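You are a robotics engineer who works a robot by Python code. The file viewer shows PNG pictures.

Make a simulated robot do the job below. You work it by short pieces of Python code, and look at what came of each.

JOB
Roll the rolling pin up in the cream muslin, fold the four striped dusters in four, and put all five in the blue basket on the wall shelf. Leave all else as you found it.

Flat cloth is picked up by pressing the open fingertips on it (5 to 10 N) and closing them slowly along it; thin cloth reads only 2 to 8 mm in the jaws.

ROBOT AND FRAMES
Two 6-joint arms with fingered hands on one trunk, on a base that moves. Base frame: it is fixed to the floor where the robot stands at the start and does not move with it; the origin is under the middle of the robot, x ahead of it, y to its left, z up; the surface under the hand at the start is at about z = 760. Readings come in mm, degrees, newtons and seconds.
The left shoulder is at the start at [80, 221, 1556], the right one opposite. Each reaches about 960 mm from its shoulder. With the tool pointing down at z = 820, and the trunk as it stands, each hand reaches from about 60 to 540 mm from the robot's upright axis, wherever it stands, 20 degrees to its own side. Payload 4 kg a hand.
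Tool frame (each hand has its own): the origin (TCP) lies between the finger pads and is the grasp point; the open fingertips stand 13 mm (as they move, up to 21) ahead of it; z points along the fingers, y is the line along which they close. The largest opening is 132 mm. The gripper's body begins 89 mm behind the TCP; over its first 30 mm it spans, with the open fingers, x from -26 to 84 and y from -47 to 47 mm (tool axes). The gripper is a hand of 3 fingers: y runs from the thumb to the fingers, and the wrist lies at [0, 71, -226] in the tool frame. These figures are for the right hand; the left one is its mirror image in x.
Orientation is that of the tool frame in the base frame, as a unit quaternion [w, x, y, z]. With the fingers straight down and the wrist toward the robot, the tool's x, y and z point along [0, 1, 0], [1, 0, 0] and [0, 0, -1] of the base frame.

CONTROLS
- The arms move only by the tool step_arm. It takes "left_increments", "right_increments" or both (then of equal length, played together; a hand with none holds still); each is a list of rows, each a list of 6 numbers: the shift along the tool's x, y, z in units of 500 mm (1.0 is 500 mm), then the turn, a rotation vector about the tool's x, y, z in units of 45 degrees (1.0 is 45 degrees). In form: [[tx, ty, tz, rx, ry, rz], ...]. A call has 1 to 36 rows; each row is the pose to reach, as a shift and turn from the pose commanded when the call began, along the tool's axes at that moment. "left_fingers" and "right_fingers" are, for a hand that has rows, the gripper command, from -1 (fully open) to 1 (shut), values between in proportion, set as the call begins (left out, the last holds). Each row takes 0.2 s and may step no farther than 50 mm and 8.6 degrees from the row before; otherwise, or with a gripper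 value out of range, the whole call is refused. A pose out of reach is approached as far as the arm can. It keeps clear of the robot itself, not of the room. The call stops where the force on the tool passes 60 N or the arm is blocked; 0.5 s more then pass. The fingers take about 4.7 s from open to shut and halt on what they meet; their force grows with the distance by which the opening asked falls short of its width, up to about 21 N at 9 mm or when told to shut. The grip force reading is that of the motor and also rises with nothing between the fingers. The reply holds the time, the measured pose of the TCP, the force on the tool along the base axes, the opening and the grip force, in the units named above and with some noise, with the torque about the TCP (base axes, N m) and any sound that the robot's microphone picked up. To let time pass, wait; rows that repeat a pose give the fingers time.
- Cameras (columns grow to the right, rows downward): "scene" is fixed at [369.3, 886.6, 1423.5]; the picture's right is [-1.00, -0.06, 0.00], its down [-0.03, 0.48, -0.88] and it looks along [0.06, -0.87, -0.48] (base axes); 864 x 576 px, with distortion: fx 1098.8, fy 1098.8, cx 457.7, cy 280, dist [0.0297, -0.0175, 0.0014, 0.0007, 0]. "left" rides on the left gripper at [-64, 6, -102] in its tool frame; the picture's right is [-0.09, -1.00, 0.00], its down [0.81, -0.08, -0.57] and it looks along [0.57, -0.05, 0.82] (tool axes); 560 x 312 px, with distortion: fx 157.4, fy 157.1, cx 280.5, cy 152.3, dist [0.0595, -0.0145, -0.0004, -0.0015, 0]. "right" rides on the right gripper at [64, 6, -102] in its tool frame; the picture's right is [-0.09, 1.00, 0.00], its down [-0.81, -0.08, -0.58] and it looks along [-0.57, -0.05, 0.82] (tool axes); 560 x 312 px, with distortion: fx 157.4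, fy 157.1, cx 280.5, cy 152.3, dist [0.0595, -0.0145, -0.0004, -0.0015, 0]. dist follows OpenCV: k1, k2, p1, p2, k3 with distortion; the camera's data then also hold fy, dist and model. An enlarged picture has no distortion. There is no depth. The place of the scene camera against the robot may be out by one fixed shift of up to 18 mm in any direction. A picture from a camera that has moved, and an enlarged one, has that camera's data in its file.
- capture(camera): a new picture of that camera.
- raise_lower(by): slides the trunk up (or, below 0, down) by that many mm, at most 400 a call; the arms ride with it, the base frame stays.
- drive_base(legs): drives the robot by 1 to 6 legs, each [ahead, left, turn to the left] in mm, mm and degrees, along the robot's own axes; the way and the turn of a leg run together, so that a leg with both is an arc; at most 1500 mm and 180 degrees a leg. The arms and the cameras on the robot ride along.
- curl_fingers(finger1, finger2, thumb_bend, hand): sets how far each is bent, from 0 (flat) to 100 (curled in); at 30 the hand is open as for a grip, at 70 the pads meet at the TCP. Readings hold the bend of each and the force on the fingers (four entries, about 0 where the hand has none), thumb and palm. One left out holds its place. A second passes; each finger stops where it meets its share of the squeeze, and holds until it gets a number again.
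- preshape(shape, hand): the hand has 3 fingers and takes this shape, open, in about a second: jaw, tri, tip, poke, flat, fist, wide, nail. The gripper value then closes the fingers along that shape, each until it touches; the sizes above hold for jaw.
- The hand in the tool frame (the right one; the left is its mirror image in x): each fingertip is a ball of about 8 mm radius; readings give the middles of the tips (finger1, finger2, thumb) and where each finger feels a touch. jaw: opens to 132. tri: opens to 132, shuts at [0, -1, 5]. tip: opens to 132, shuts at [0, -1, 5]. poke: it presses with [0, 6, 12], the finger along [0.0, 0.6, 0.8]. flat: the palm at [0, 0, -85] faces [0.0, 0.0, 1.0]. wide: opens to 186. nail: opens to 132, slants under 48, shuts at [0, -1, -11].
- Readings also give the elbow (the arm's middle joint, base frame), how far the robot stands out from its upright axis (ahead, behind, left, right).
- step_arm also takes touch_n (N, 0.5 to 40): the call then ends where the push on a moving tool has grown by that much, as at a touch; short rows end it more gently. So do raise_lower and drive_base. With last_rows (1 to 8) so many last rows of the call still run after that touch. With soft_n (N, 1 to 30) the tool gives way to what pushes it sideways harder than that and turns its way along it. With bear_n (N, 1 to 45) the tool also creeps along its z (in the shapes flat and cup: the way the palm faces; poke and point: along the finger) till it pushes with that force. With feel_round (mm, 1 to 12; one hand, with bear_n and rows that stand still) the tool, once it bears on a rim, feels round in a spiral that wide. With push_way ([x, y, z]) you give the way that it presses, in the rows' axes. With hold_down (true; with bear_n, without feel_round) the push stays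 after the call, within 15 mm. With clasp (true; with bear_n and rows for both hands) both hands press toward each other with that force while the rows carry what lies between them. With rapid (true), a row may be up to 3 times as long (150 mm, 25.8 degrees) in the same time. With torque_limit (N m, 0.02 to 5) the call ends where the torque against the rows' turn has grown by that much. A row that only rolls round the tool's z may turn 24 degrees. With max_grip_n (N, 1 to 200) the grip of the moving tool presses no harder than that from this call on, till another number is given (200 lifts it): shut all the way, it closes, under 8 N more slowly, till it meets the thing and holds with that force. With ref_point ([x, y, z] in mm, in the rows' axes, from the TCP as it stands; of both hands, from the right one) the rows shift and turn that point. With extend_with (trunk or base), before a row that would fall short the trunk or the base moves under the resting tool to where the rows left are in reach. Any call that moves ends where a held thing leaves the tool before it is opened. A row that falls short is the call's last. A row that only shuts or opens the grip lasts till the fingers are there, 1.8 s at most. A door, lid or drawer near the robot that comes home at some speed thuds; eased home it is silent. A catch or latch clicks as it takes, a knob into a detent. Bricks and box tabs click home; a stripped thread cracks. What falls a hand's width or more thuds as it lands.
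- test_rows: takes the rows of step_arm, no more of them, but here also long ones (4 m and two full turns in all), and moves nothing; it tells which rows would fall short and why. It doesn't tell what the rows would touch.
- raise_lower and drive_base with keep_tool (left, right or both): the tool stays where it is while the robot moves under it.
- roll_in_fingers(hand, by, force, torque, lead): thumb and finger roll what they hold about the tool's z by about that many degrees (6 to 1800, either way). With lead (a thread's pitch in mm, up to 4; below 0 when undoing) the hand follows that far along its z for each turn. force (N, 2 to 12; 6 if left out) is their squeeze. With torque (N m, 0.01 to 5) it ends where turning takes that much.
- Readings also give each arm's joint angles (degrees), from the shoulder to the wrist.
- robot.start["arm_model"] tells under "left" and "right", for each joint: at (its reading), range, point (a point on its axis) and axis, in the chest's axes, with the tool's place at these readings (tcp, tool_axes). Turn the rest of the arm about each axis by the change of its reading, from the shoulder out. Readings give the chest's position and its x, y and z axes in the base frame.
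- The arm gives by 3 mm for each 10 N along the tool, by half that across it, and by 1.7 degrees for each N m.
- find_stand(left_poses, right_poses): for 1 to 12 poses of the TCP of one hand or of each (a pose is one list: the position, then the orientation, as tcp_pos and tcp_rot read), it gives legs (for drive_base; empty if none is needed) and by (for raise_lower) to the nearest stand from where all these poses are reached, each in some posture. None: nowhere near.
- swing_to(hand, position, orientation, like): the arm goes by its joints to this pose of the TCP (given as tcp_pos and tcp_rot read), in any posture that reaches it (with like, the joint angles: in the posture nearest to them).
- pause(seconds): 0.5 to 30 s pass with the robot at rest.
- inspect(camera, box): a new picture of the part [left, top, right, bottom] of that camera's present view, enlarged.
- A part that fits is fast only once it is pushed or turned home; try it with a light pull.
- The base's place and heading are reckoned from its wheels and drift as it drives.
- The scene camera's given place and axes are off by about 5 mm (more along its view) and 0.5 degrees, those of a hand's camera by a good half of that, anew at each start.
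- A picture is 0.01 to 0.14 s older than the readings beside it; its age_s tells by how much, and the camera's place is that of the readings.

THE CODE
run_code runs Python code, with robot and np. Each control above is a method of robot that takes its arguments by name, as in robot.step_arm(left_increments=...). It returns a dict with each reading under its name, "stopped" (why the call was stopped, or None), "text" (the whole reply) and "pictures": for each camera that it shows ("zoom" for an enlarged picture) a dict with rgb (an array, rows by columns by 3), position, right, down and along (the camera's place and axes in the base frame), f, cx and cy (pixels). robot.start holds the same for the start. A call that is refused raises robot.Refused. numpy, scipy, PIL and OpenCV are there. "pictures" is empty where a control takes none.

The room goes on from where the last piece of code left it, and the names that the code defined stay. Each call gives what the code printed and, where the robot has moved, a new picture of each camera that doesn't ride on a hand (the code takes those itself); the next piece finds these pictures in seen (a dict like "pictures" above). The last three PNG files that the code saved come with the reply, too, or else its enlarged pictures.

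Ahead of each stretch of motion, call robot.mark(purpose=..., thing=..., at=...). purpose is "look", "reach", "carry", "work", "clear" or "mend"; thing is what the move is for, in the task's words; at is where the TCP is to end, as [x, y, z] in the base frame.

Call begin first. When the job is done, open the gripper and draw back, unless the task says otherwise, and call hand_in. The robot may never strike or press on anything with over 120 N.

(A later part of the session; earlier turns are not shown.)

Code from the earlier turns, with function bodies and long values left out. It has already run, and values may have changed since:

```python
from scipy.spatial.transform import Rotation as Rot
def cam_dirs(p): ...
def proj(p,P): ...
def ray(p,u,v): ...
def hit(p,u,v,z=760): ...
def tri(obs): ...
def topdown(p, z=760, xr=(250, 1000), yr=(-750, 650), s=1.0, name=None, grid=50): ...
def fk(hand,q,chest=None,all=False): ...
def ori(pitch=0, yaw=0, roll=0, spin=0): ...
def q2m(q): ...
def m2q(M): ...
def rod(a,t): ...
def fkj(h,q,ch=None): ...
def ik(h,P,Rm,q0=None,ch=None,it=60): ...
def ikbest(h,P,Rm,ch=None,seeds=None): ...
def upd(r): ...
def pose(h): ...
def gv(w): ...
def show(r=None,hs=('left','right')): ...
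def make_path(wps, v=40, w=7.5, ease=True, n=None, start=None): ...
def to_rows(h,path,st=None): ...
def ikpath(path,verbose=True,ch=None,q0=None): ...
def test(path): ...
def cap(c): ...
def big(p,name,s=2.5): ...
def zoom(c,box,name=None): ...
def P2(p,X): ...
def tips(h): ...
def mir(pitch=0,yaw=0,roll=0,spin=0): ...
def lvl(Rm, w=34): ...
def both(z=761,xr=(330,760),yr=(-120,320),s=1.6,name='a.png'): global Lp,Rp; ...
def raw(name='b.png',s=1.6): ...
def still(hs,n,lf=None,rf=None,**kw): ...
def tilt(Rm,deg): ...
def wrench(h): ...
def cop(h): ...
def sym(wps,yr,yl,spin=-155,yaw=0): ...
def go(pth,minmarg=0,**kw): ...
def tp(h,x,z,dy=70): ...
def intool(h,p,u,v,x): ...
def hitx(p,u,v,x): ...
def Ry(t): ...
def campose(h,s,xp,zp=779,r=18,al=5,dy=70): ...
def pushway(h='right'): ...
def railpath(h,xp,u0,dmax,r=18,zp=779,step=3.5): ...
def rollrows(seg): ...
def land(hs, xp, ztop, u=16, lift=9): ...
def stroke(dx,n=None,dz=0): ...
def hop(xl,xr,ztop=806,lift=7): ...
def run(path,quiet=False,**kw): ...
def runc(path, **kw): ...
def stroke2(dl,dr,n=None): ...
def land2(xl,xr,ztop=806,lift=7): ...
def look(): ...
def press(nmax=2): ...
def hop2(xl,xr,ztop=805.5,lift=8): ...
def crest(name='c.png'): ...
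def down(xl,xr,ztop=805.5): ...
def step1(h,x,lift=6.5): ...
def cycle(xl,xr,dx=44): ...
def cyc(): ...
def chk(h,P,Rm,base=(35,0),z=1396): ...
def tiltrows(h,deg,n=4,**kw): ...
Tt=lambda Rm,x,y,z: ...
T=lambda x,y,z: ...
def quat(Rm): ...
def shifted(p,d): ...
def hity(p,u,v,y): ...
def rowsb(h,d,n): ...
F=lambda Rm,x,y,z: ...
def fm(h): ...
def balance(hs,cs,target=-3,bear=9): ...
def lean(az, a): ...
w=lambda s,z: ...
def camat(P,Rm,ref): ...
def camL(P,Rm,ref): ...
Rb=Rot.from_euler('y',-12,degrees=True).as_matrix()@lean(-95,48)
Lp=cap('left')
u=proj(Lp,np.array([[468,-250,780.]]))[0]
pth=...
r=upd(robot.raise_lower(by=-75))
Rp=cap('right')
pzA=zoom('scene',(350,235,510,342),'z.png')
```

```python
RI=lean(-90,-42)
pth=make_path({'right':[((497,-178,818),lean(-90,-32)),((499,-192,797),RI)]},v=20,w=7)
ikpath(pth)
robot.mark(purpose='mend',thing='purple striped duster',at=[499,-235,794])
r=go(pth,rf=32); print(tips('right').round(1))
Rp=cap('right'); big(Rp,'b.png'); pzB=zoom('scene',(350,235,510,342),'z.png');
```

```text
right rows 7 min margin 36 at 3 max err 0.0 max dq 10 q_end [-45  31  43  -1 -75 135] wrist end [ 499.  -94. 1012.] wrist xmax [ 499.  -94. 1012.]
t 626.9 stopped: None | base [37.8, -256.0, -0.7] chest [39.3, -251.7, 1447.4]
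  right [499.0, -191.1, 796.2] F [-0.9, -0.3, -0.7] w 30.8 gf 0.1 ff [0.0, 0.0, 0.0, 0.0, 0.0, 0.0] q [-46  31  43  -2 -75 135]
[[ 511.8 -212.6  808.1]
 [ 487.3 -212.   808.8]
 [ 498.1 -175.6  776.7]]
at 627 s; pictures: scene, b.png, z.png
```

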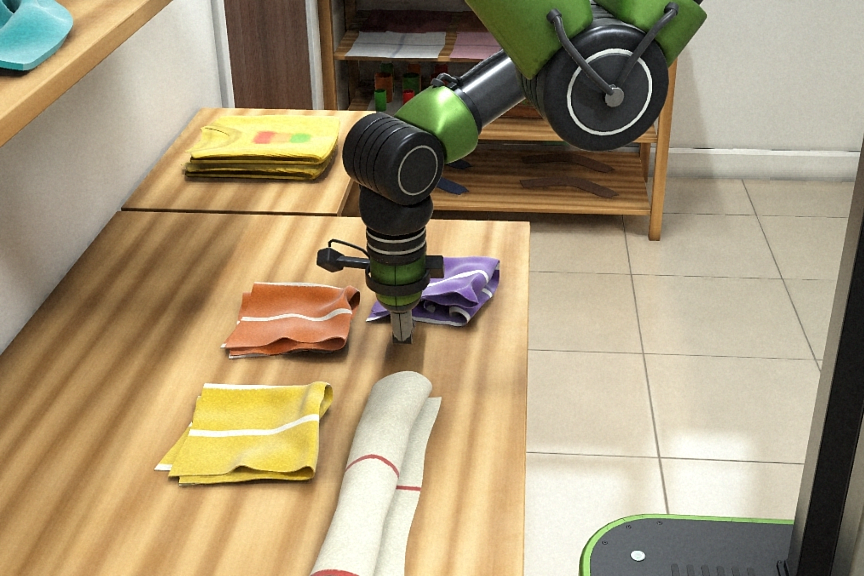

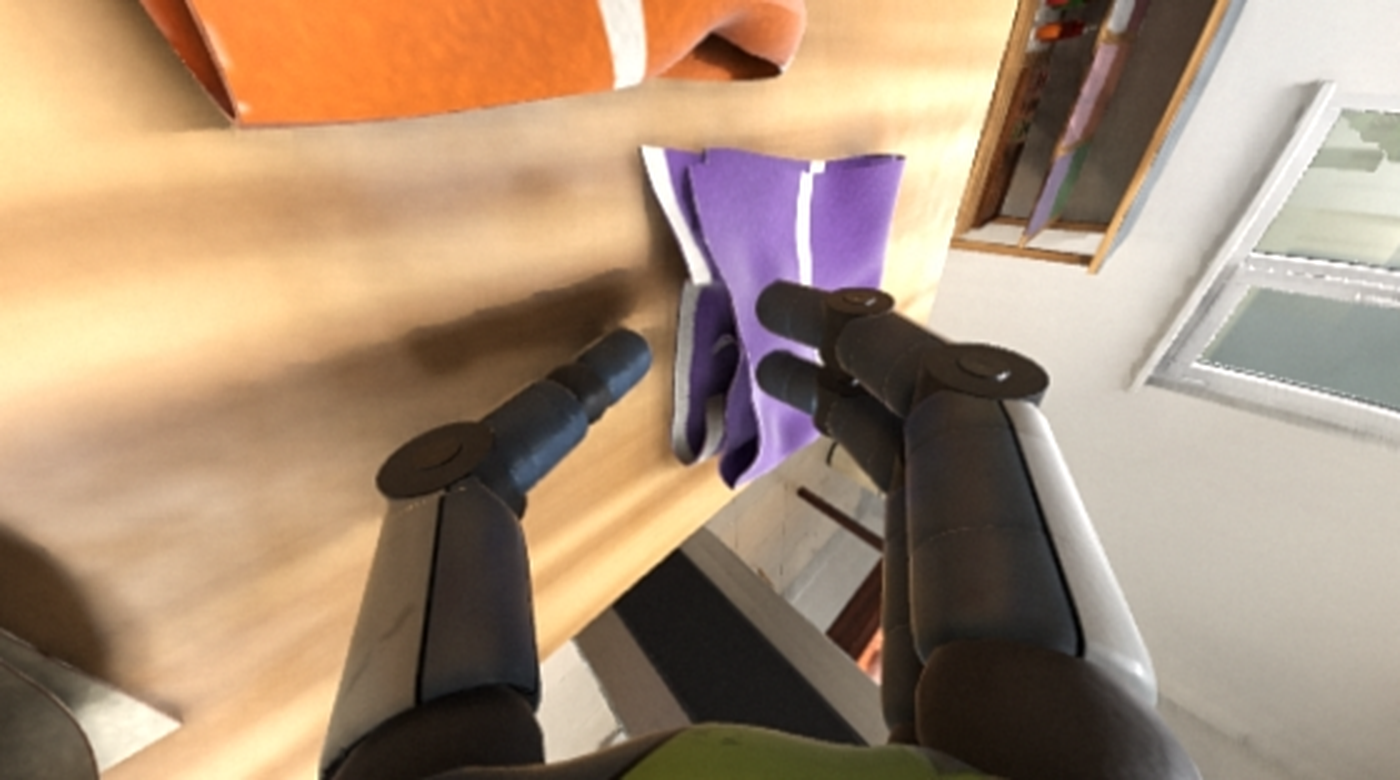

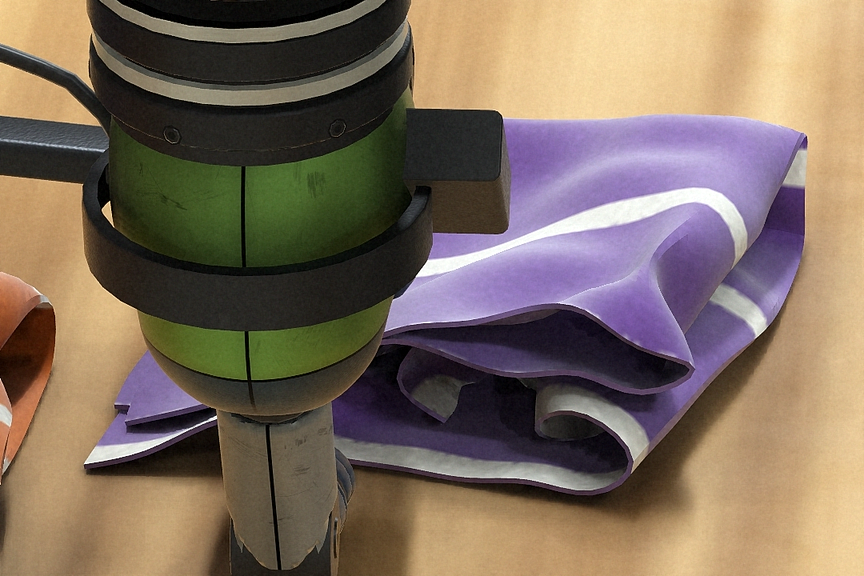

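```python
pz=zoom('right',(235,95,345,200),'z.png')
for n,(u,v,zs) in dict(wave=(690,285,(770,776)),L4edge=(676,330,(762,)),scroll=(715,343,(772,780)),topedge=(733,315,(780,786)),topedge2=(745,360,(785,792))).items():
    print(n,[np.round(hit(Rp,u/2.5,v/2.5,z)) for z in zs])
print('thumb in scene', proj(pzB,tips('right')[2:3]))
for n,(u,v) in dict(wave=(272,410),foot=(290,447),scroll=(398,380),corner=(445,420),top=(345,350)).items(): print(n,np.round(hity(pzA,u,v,-212)))
```

```text
wave [array([ 509., -211.,  770.]), array([ 512., -207.,  776.])]
L4edge [array([ 490., -208.,  762.])]
scroll [array([ 483., -219.,  772.]), array([ 489., -212.,  780.])]
topedge [array([ 496., -223.,  780.]), array([ 500., -217.,  786.])]
topedge2 [array([ 478., -223.,  785.]), array([ 484., -216.,  792.])]
thumb in scene [[291.15971933 486.16219739]]
wave [ 506. -212.  774.]
foot [ 503. -212.  764.]
scroll [ 479. -212.  782.]
corner [ 469. -212.  772.]
top [ 490. -212.  789.]
at 627 s; pictures: z.png
```

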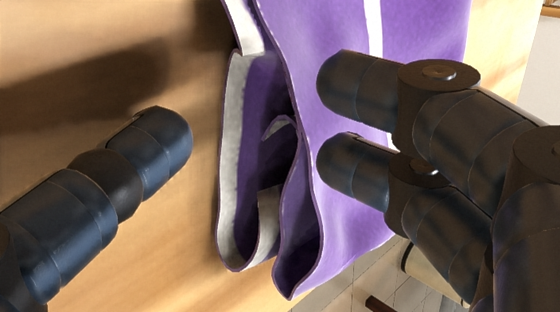

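```python
pth=make_path({'right':[((496,-205,794.5),RI),((496,-239,794),RI)]},v=10)
r=go(pth,quiet=True)
zoom('right',(215,85,365,210),'a.png')
r=still(['right'],6,rf=0,max_grip_n=8)
print(tips('right').round(1))
zoom('right',(215,85,365,210),'z.png'); zoom('scene',(350,235,510,342),'b.png');
```

```text
t 631.6 stopped: None | base [37.8, -256.0, -0.7] chest [39.2, -252.1, 1447.4]
  right [495.5, -239.3, 793.6] F [-1.0, -0.3, -0.7] w 0.0 gf 8.3 ff [0.0, 0.1, 0.0, 0.0, 0.0, 0.1] q [-42  22  56  -1 -80 132]
[[ 507.8 -248.4  792.3]
 [ 483.9 -248.7  794. ]
 [ 495.8 -238.7  784.4]]
at 632 s; pictures: scene, a.png, z.png, b.png
```

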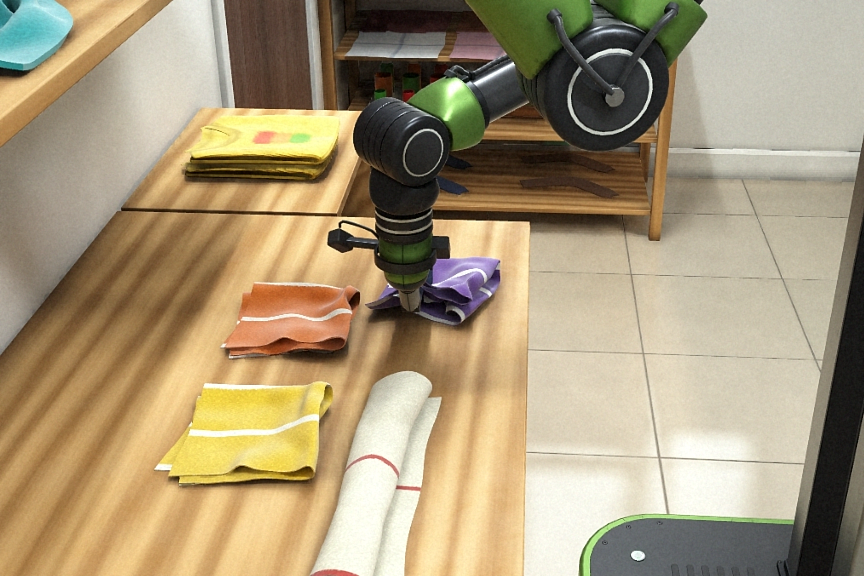

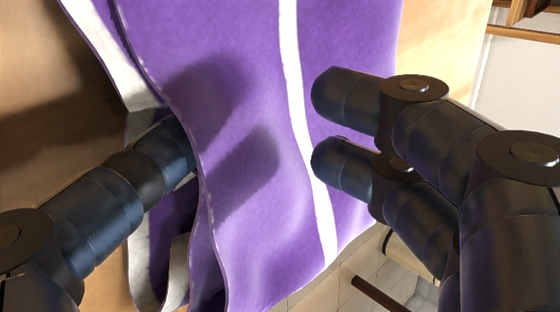

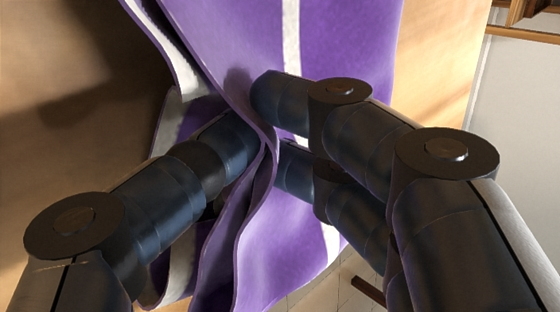

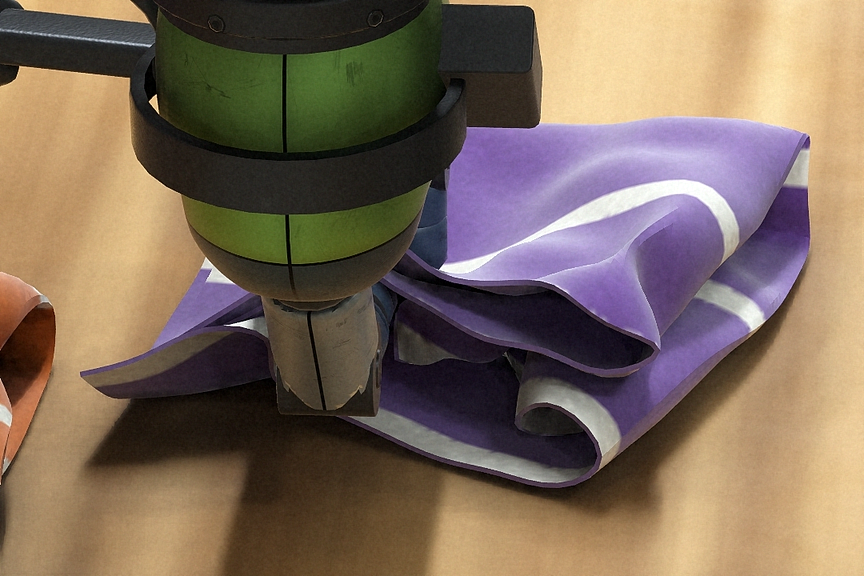

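```python
robot.mark(purpose='mend',thing='purple striped duster',at=[492,-290,852])
pth=make_path({'right':[((495,-252,822),lean(-90,-34)),((492,-290,852),lean(-90,-15))]},v=14,w=5)
r=runc(pth); show(r,['right'])
zoom('right',(170,40,370,230),'a.png'); zoom('scene',(345,210,525,342),'z.png');
```

```text
t 634.0 stopped: None | base [37.8, -256.0, -0.7] chest [38.9, -252.7, 1447.4]
  right [491.6, -290.8, 851.9] F [-0.3, 0.1, -0.2] w 0.0 gf 7.8 ff [0.1, 0.0, 0.1, 0.0, 0.0, 0.0] q [-26   5  94  22 -87 116]
at 634 s; pictures: scene, a.png, z.png
```

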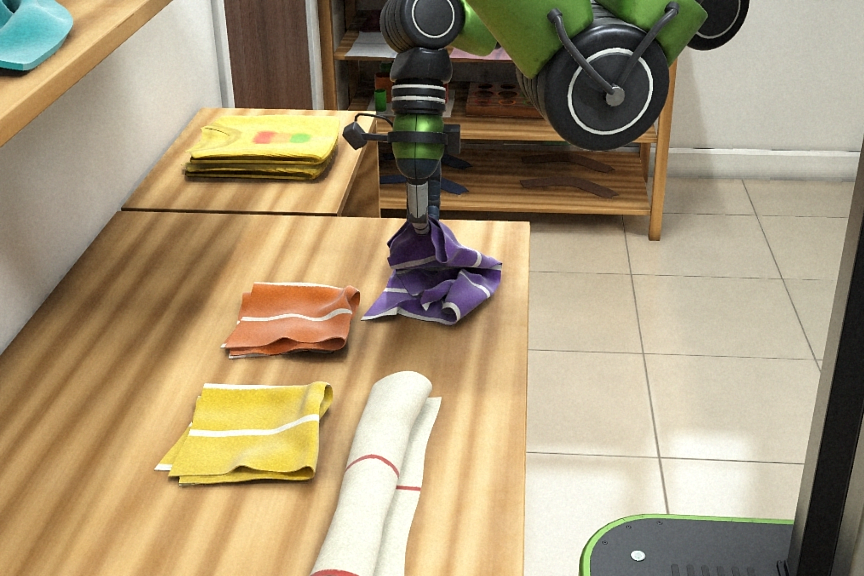

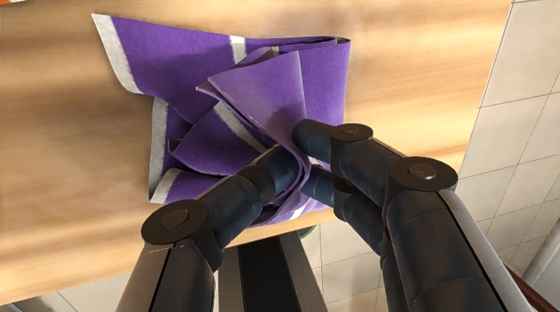

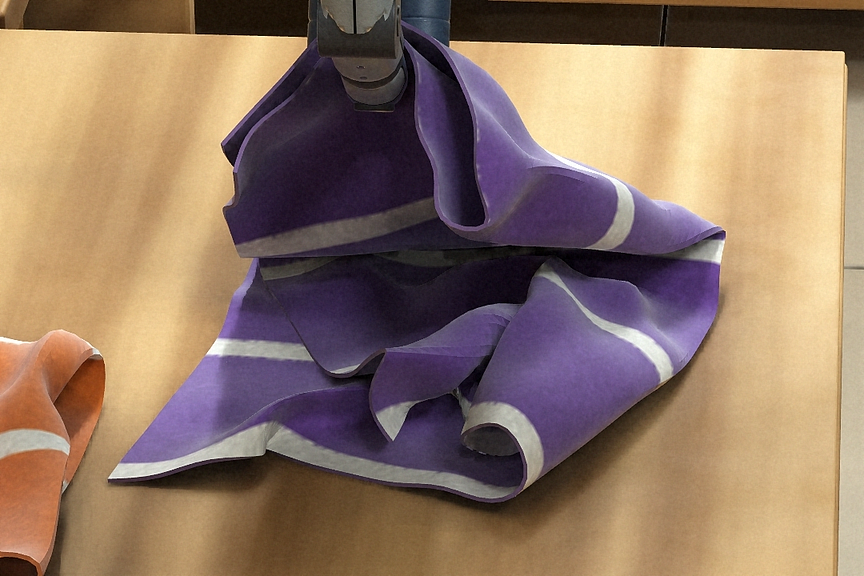

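```python
robot.mark(purpose='mend',thing='purple striped duster',at=[490,-452,793])
pth=make_path({'right':[((491,-338,870),lean(-90,5)),((490,-395,850),lean(-90,24)),((490,-435,815),lean(-90,36)),((490,-452,794),lean(-90,38))]},v=16,w=6)
ikpath(pth)
r=runc(pth); show(r,['right'])
zoom('right',(130,20,380,230),'a.png'); zoom('scene',(340,180,560,340),'z.png');Lp=cap('left'); topdown(Lp,768,(360,620),(-520,-160),2.5,'b.png');
```

```text
right rows 15 min margin 7 at 14 max err 0.0 max dq 7 q_end [  24   11   57   69 -108   63] wrist end [ 490. -647.  928.] wrist xmax [ 491. -442. 1085.]
t 638.0 stopped: None | base [37.8, -256.0, -0.7] chest [39.0, -253.7, 1447.4]
  right [490.0, -452.2, 793.3] F [0.4, 1.1, 1.3] w 0.0 gf 8.3 ff [0.0, 0.0, 0.0, 0.1, 0.1, 0.1] q [  24   11   58   69 -108   63]
at 638 s; pictures: scene, a.png, z.png, b.png
```

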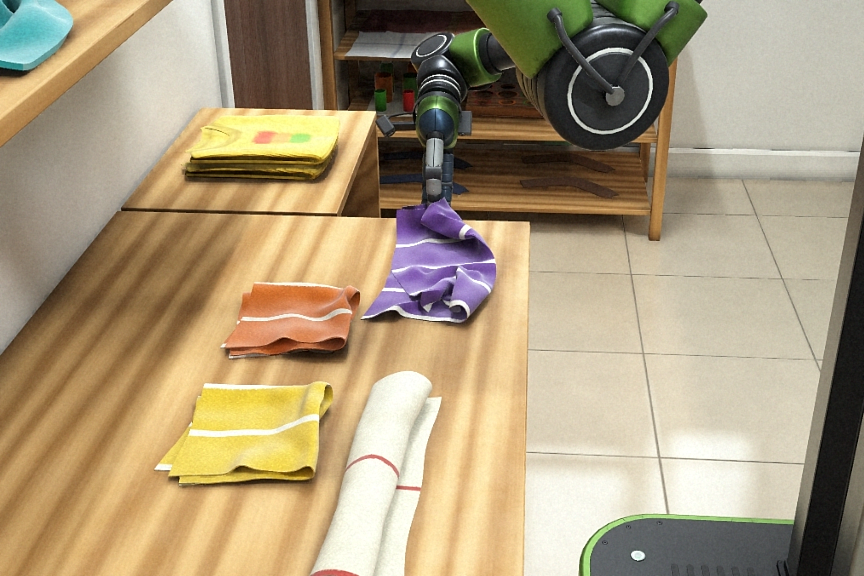

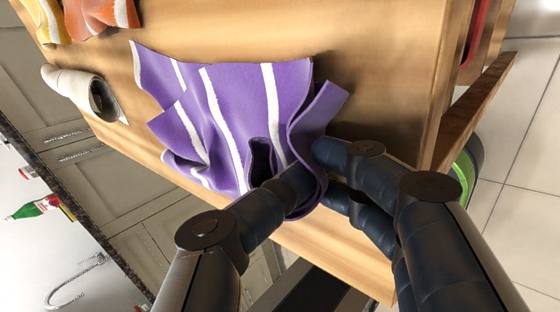

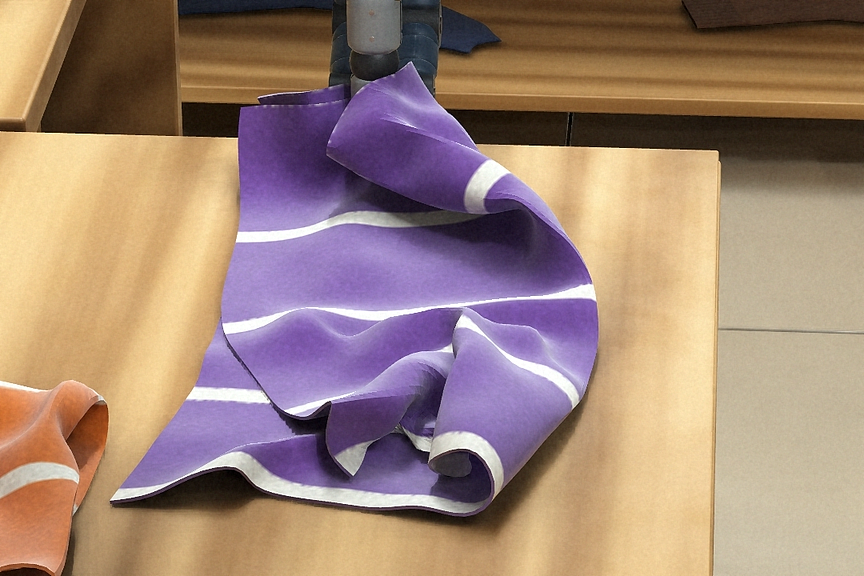

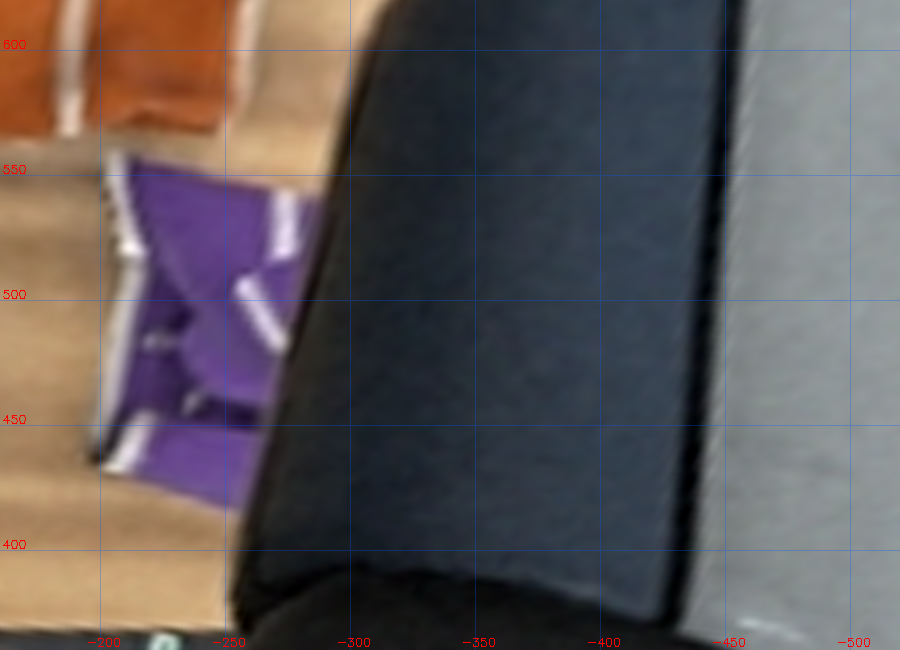

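```python
pz=zoom('scene',(400,255,496,325),'z.png'); zoom('right',(178,60,250,135),'a.png'); print(pz['f'])
```

```text
9041.4
at 638 s; pictures: z.png, a.png
```

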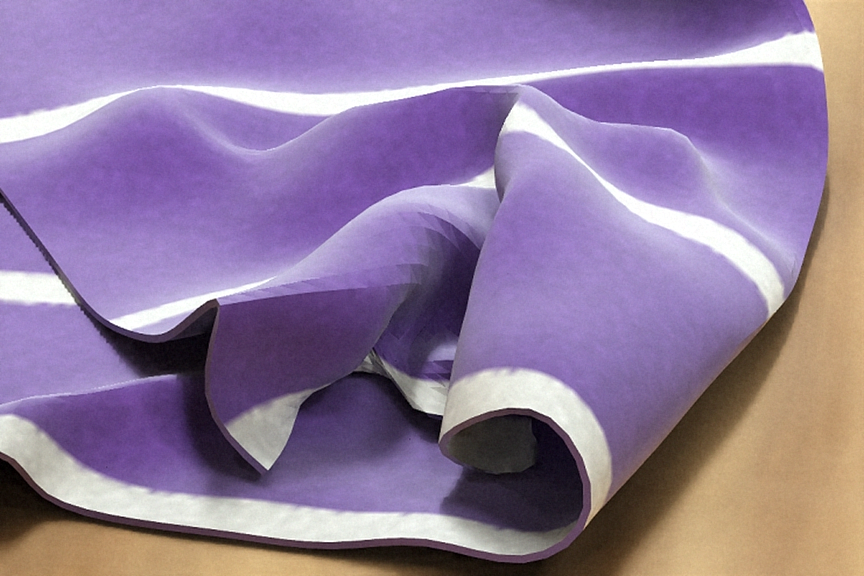

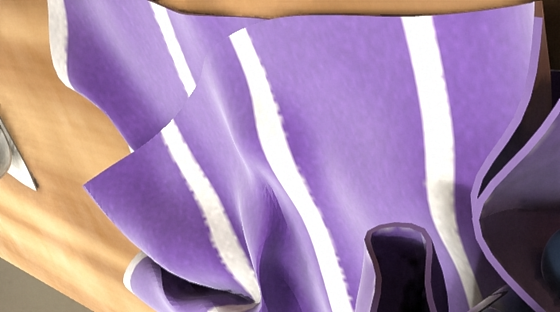

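```python
robot.mark(purpose='mend',thing='purple striped duster',at=[500,-440,860])
r=still(['right'],3,rf=24)
pth=make_path({'right':[((492,-474,808),lean(-90,36)),((505,-450,865),lean(-105,12))]},v=[14,26],w=7)
ikpath(pth)
r=runc(pth); show(r,['right'])
Rp=cap('right'); big(Rp,'b.png'); topdown(Rp,770,(360,620),(-520,-160),2.5,'a.png'); zoom('scene',(340,180,560,340),'z.png');
```

```text
t 639.5 stopped: None | base [37.8, -256.0, -0.7] chest [39.0, -253.7, 1447.4]
  right [489.9, -451.5, 792.7] F [0.3, 0.0, 1.9] w 25.9 gf 0.0 ff [0.0, 0.0, 0.0, 0.0, 0.0, 0.0] q [  24   11   58   69 -108   63]
right rows 8 min margin 5 at 2 max err 0.1 max dq 11 q_end [ 13  -1  97  52 -93  96] wrist end [ 475. -562. 1071.] wrist xmax [ 491. -663.  951.]
t 641.6 stopped: None | base [37.8, -256.0, -0.7] chest [38.7, -253.3, 1447.4]
  right [504.5, -450.0, 865.7] F [0.5, -0.2, 0.8] w 25.9 gf 0.1 ff [0.0, 0.0, 0.0, 0.0, 0.1, 0.0] q [ 13  -2  98  52 -93  96]
at 642 s; pictures: scene, b.png, a.png, z.png
```

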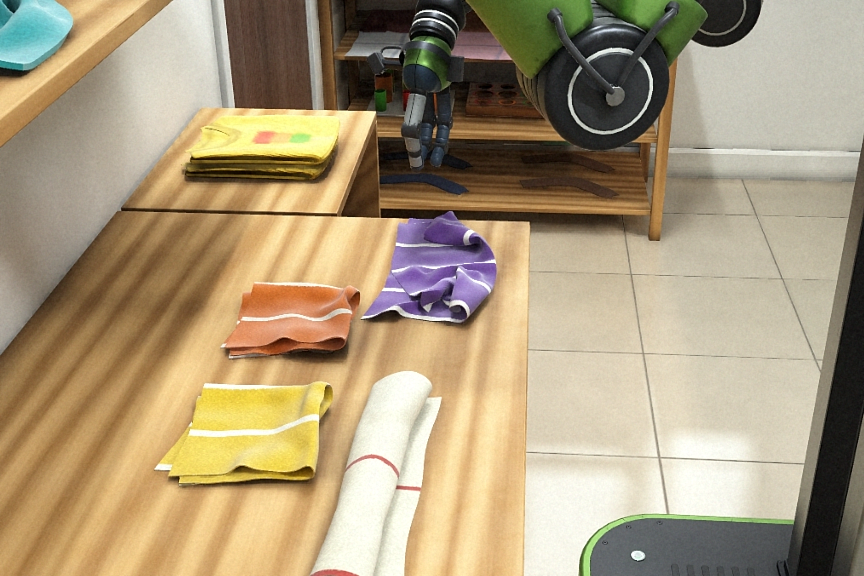

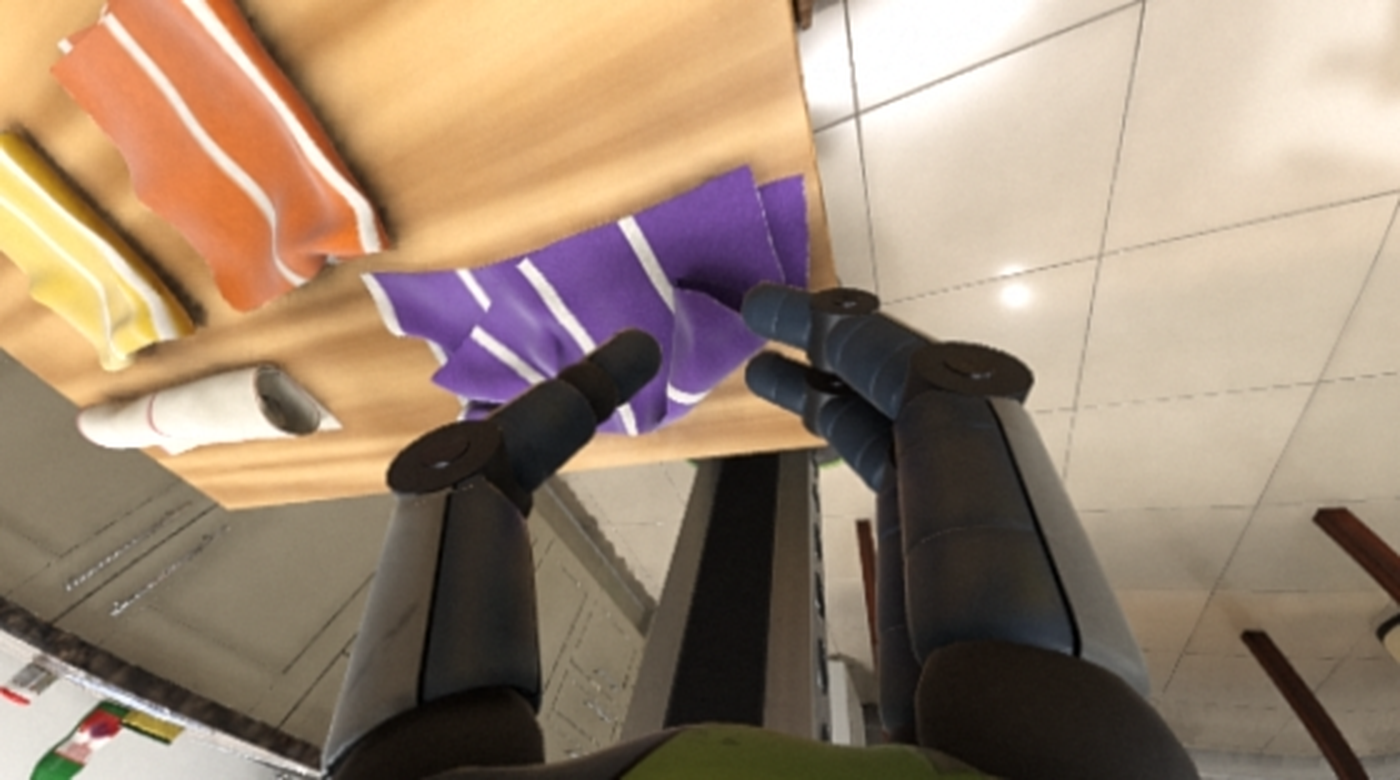

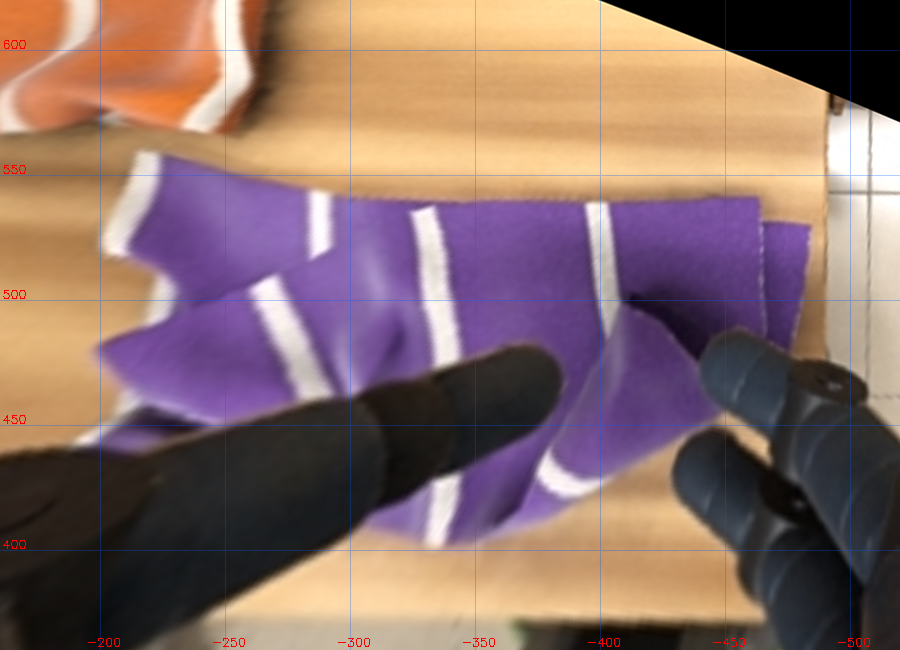

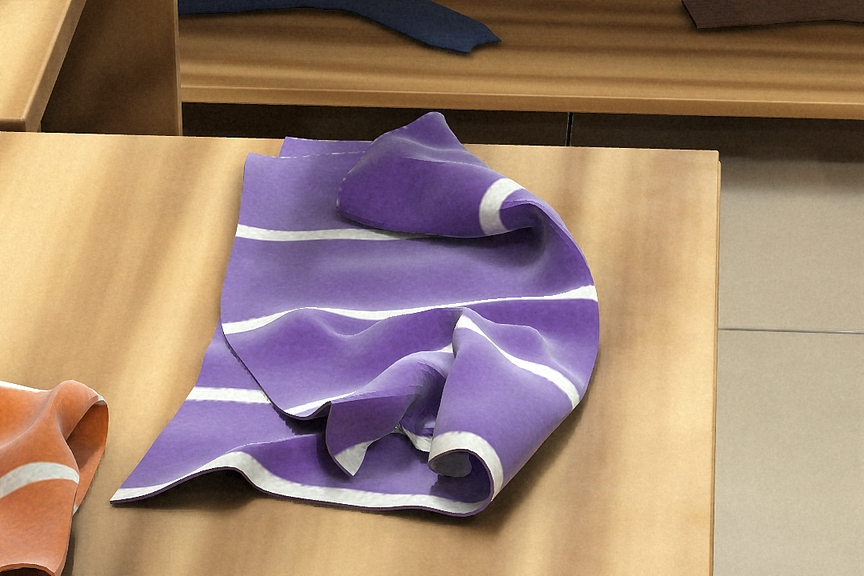

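```python
Rk=lean(-145,-26)
print('tip',tri([(Rp,677/2.5,282/2.5),(zoom('scene',(340,180,560,340)),338,205)]))
off=Rk@np.array([0,-24,4.]); print(off)
Tp=np.array([517,-400,773.])-off
pth=make_path({'right':[(Tp+[0,0,35],lean(-135,-15)),(Tp,Rk)]},v=20,w=8)
ikpath(pth); print(Tp)
r=go(pth,rf=30); print(tips('right').round(1))
Rp=cap('right'); big(Rp,'b.png'); zoom('scene',(350,170,520,284),'z.png');
```

```text
tip (array([ 498.72859534, -412.26333382,  770.00155774]), [1.9384062945548837, 1.93840629455481])
[ 16.23360505  11.36689263 -14.11608371]
right rows 9 min margin 17 at 8 max err 0.0 max dq 9 q_end [-12   8  79   6 -73 155] wrist end [ 530. -391. 1021.] wrist xmax [ 530. -391. 1021.]
[ 500.76639495 -411.36689263  787.11608371]
t 643.9 stopped: None | base [37.8, -256.0, -0.7] chest [39.1, -253.0, 1447.4]
  right [500.7, -410.9, 787.1] F [-0.8, -0.2, 0.3] w 31.5 gf 0.1 ff [0.0, 0.1, 0.0, 0.1, 0.1, 0.0] q [-12   7  80   6 -74 155]
[[ 488.6 -433.7  792.2]
 [ 475.1 -415.   792.4]
 [ 517.  -399.4  772.7]]
at 644 s; pictures: scene, b.png, z.png
```

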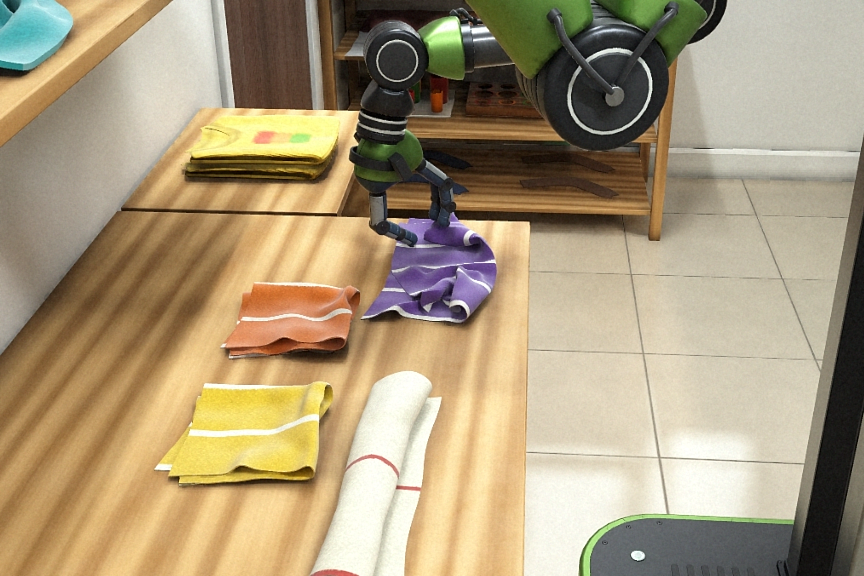

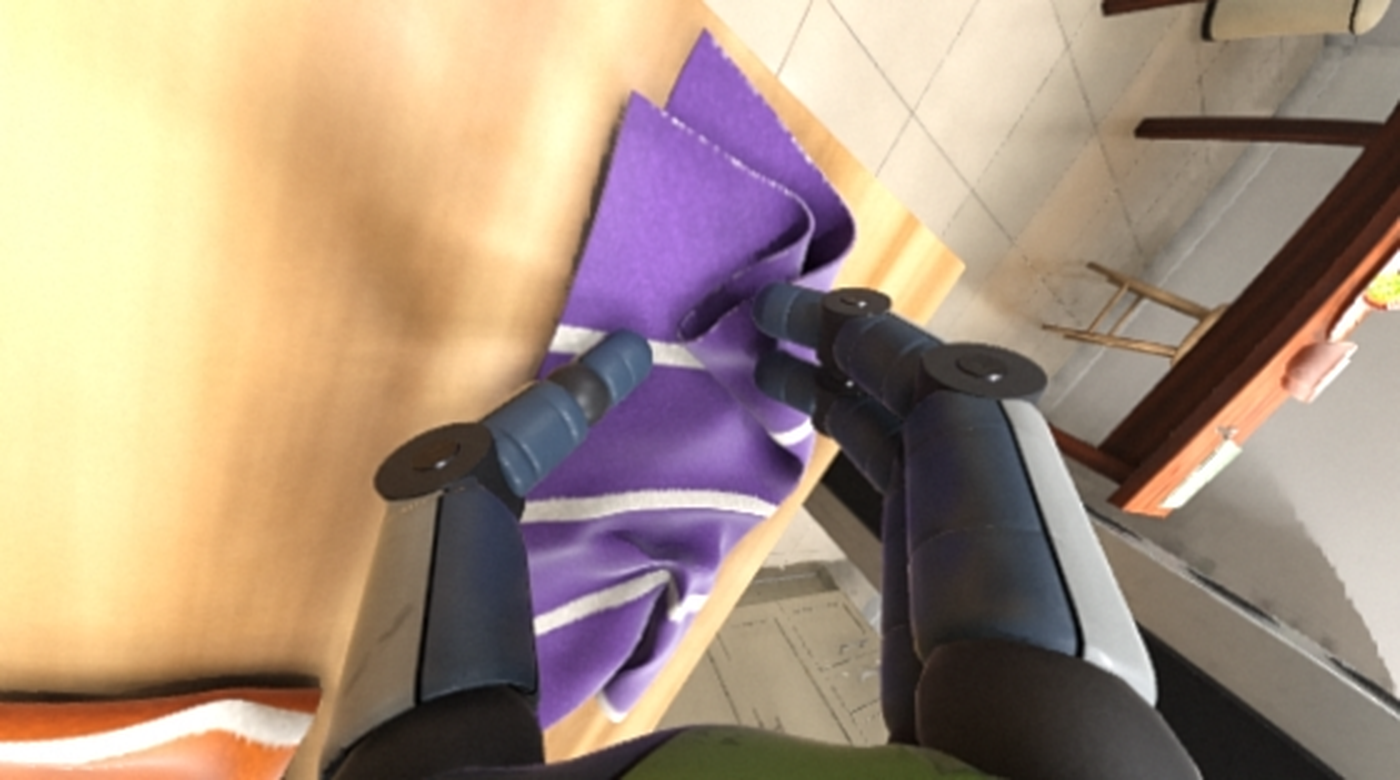

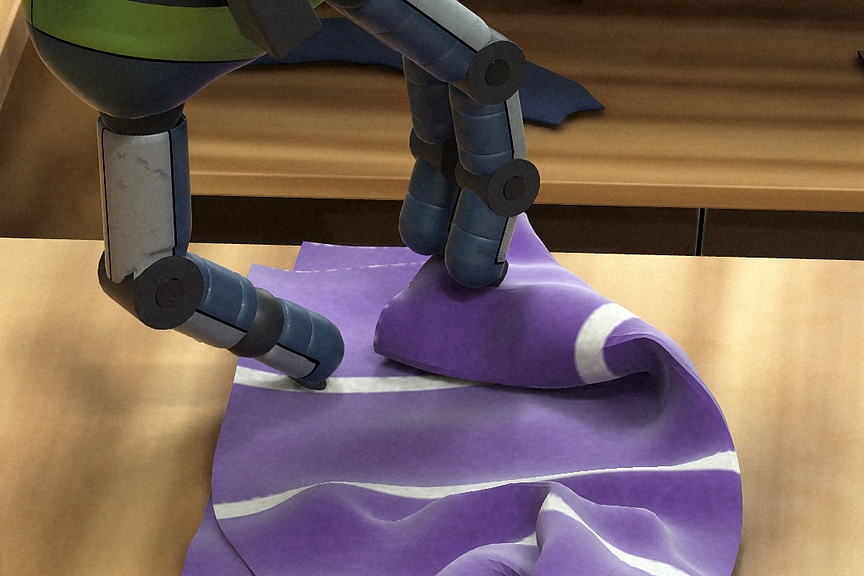

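```python
d=np.array([np.cos(np.radians(-145)),np.sin(np.radians(-145)),0])
P,Rm=pose('right')
r=run(make_path({'right':[(P+d*9+[0,0,-2],Rm)]},v=5,ease=False),quiet=True)
r=still(['right'],5,rf=0,max_grip_n=5)
zoom('scene',(350,170,520,284),'a.png')
robot.mark(purpose='mend',thing='purple striped duster',at=[420,-455,797])
pth=make_path({'right':[((482,-422,806),lean(-145,-15)),((462,-433,826),lean(-145,2)),((436,-447,818),lean(-145,20)),((420,-455,798),lean(-145,30))]},v=12,w=6)
ikpath(pth)
r=runc(pth); show(r,['right'])
Rp=cap('right'); big(Rp,'b.png'); zoom('scene',(350,170,560,330),'z.png');
```

```text
t 647.7 stopped: None | base [37.8, -256.0, -0.7] chest [39.0, -253.0, 1447.4]
  right [493.8, -416.2, 784.7] F [-0.6, 0.3, -0.2] w 0.0 gf 5.5 ff [0.0, 0.0, 0.0, 0.0, 0.0, 0.1] q [-12   6  81   6 -74 155]
right rows 13 min margin 18 at 0 max err 0.1 max dq 11 q_end [ 25 -26  99  77 -57  82] wrist end [ 277. -555.  958.] wrist xmax [ 516. -401. 1023.]
t 650.4 stopped: None | base [37.8, -256.0, -0.7] chest [38.0, -253.2, 1447.4]
  right [434.1, -448.3, 816.4] F [0.7, -0.1, 0.6] w 0.0 gf 3.9 ff [0.0, 0.0, 0.0, 0.0, 0.0, 0.0] q [ 16 -25 106  61 -51 102]
at 651 s; pictures: scene, a.png, b.png, z.png
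```

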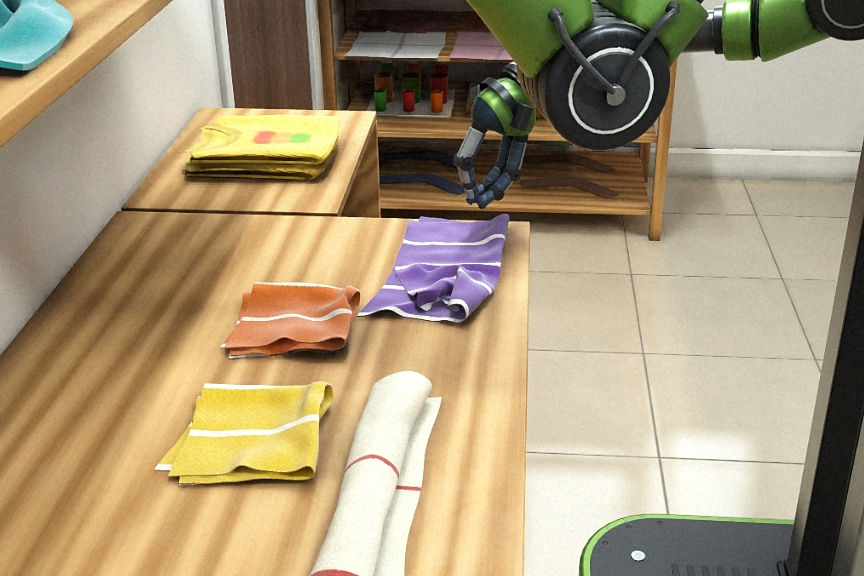

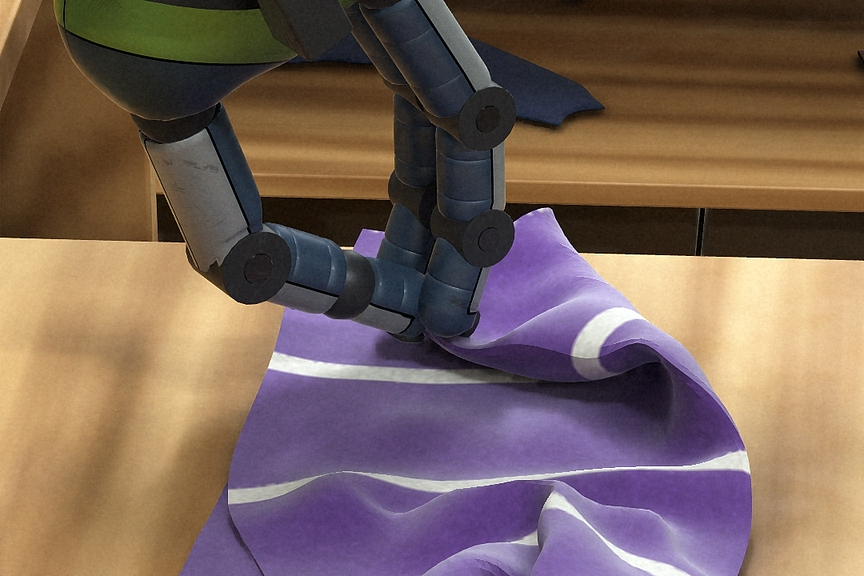

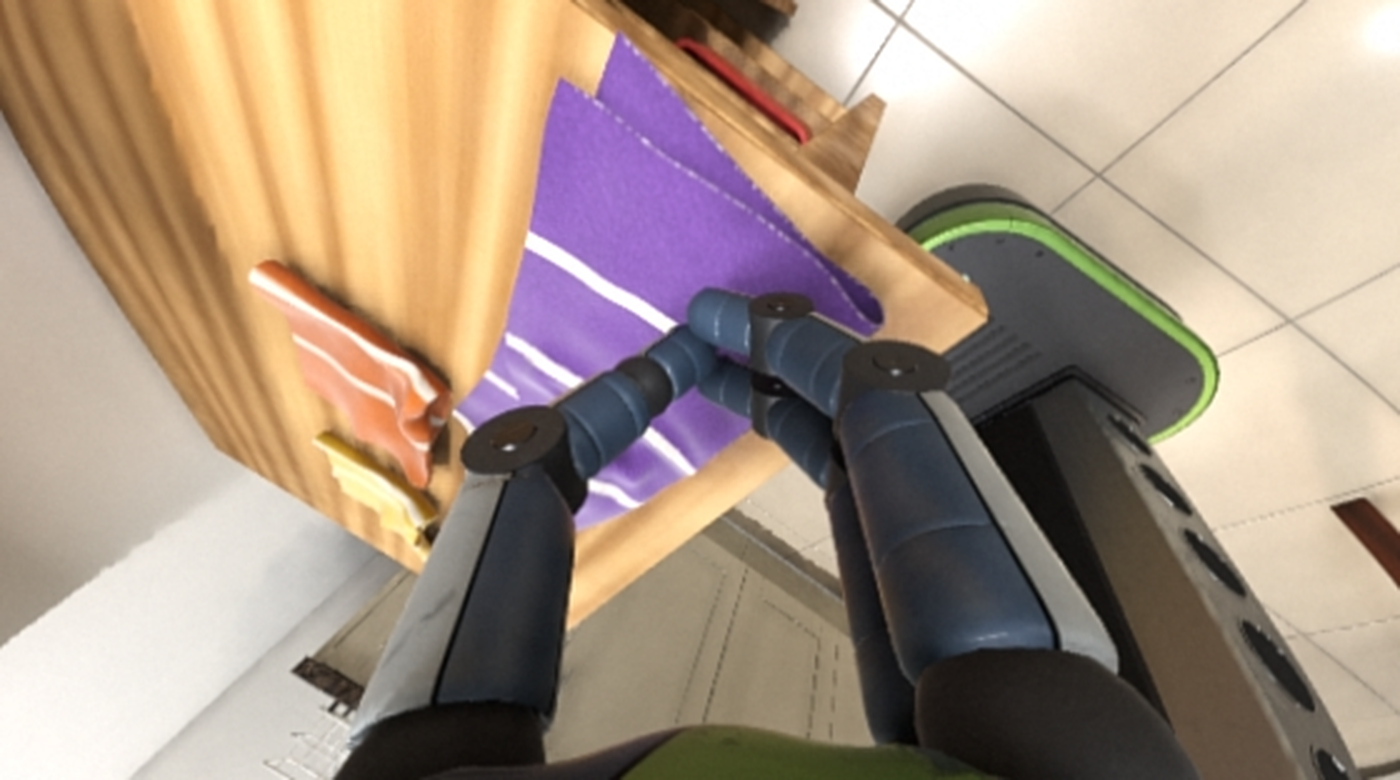

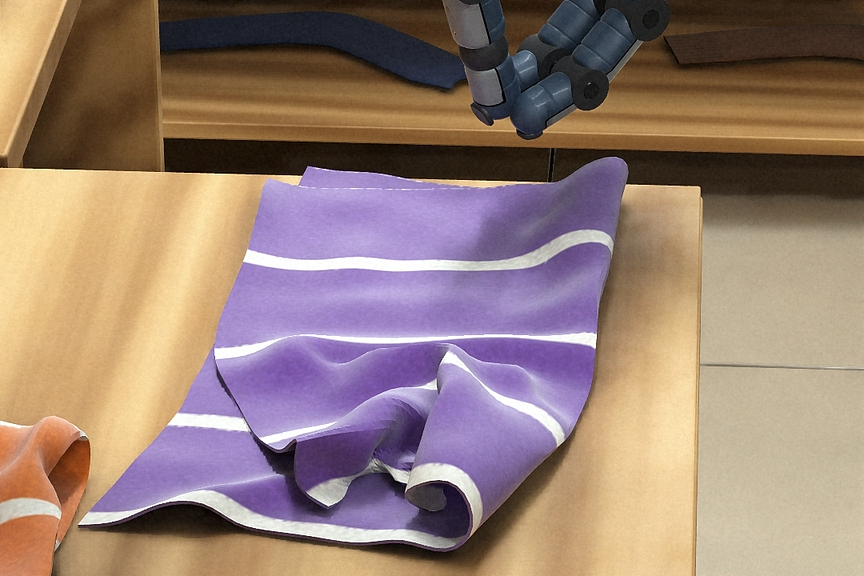

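```python
print(r['text'][:500])
Rc=lean(-60,8); RLp=ori(38,-30,0,0)
pth=make_path({'right':[((455,-400,850),lean(-125,12)),((480,-310,850),lean(-90,8)),((495,-248,835),Rc)],
               'left':[((580,-50,1180),ori(52,-15,0,65)),((480,-110,980),ori(42,-25,0,30)),((395,-185,845),RLp)]},v=45,w=8)
ikpath(pth)
print(robot.test_rows(**{h+'_increments':to_rows(h,l) for h,l in pth.items()})['text'][:700])
```

```text
time_s: 650.4
left_tcp_pos: [641.4, -38.4, 1335.4]
left_tcp_rot: [0.498, 0.077, 0.863, -0.045]
left_ft_force: [-0.4, -0.9, 1.7]
left_moment: [0.12, 0.2, 0.21]
left_gripper_width: 3.8
left_finger_force: 0.1
left_shape: jaw
left_bend: [69.0, 69.0, 69.0]
left_finger forces: [0.0, 0.1, 0.0, 0.0, 0.0, 0.0]
left_fingertips: [[-12.2, 9.8, 5.2], [11.2, 10.2, 5.2], [0.4, -11.3, 3.7]]
left_joint angles: [16.8, 28.5, 0.0, 133.3, 64.6, -105.4, 92.5]
left_elbow: [322.0, 25.0, 1136.0]
right_tcp_pos: [434.1, -
right rows 16 min margin 16 at 15 max err 0.0 max dq 5 q_end [-18  12  78  47 -99  81] wrist end [ 546. -336. 1049.] wrist xmax [ 546. -336. 1049.]
left rows 16 min margin -8 at 6 max err 0.0 max dq 10 q_end [-27 -23 115   0 -95  -2] wrist end [ 323. -143. 1066.] wrist xmax [ 460.   67. 1438.]
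left hand would fall short: row 4, 5, 6, 7, 8, 9, 10, 11, 12, 13 (row 4: joint 5 at its end (1 is at the shoulder); short by 20.0 mm and 4.0 degrees; another posture of the arm reaches the last pose; with extend_with the robot looks for a place from which the rows are in reach)
left fingertips at the last pose, as now bent (base frame): [[399.0, -201.0, 847.0], [411.0, -181.0, 847.0], [390.0, -182.0, 835.0]]
right fingertips at the last pose, as now bent (base frame): [[506.0, -245.0, 829.0], [486.0, -257.0, 829.0], [492.0, -243.0, 831.0]]
at 653 s; pictures: scene
```

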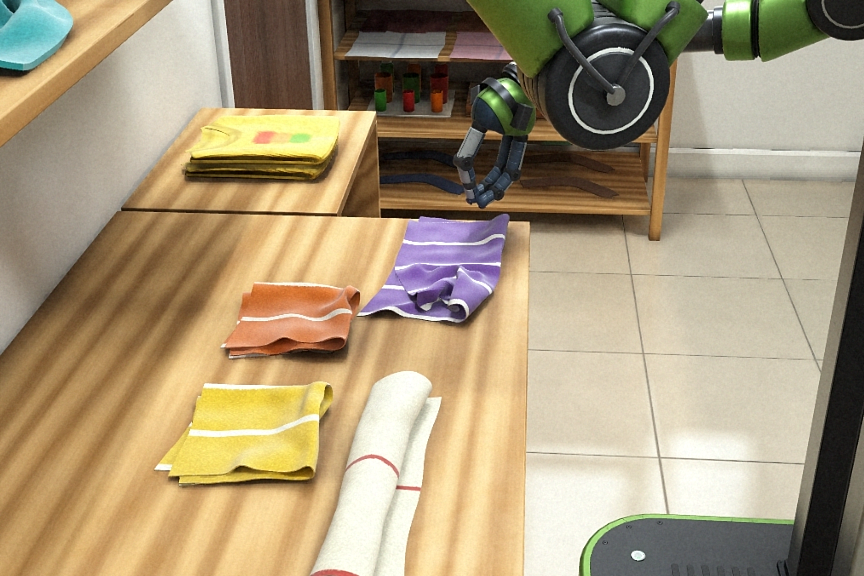

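```python
print([l for l in r['text'].split('\n') if not l.startswith(('left_','right_'))])
pth=make_path({'right':[((455,-400,850),lean(-125,12)),((480,-310,850),lean(-90,8)),((495,-248,835),Rc)],
               'left':[((580,-45,1130),ori(52,-12,0,85)),((490,-90,950),ori(46,-22,0,45)),((395,-170,850),RLp)]},v=45,w=8)
ikpath(pth)
print(robot.test_rows(**{h+'_increments':to_rows(h,l) for h,l in pth.items()})['text'][:500])
```

```text
['time_s: 650.4', "right hand out of reach, approached as far as the arm can: row 11 (row 11: the arm would meet the robot's body; short by 12.0 mm and 5.0 degrees)", "right joints allow a turn about the tool's z of: [30.0, 0.0]", 'trunk travel left (down, up): [-700.0, 140.0]', 'robot x, y, heading: [37.8, -256.0, -0.7]', 'stands out: [630.0, 290.0, 380.0, 340.0]', 'chest position: [38.0, -253.2, 1447.4]', 'chest axes: [[0.9999, -0.0107, -0.0017], [0.0107, 0.9999, -0.0003], [0.0017, 0.0003, 1.0]]']
right rows 20 min margin 16 at 19 max err 0.1 max dq 4 q_end [-18  12  78  47 -99  81] wrist end [ 546. -336. 1049.] wrist xmax [ 546. -336. 1049.]
left rows 20 min margin 7 at 9 max err 0.0 max dq 10 q_end [-24 -24 117   0 -95  -5] wrist end [ 323. -128. 1071.] wrist xmax [ 459.   66. 1434.]
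every row is in reach
left fingertips at the last pose, as now bent (base frame): [[399.0, -186.0, 852.0], [411.0, -166.0, 852.0], [390.0, -168.0, 840.0]]
right fingertips at the last pose, as now bent (base frame): [[506.0, -245.0, 829.0], [486.0, -257.0, 829.0], [492.0, -243.0, 831.0]]
at 655 s; pictures: scene
```

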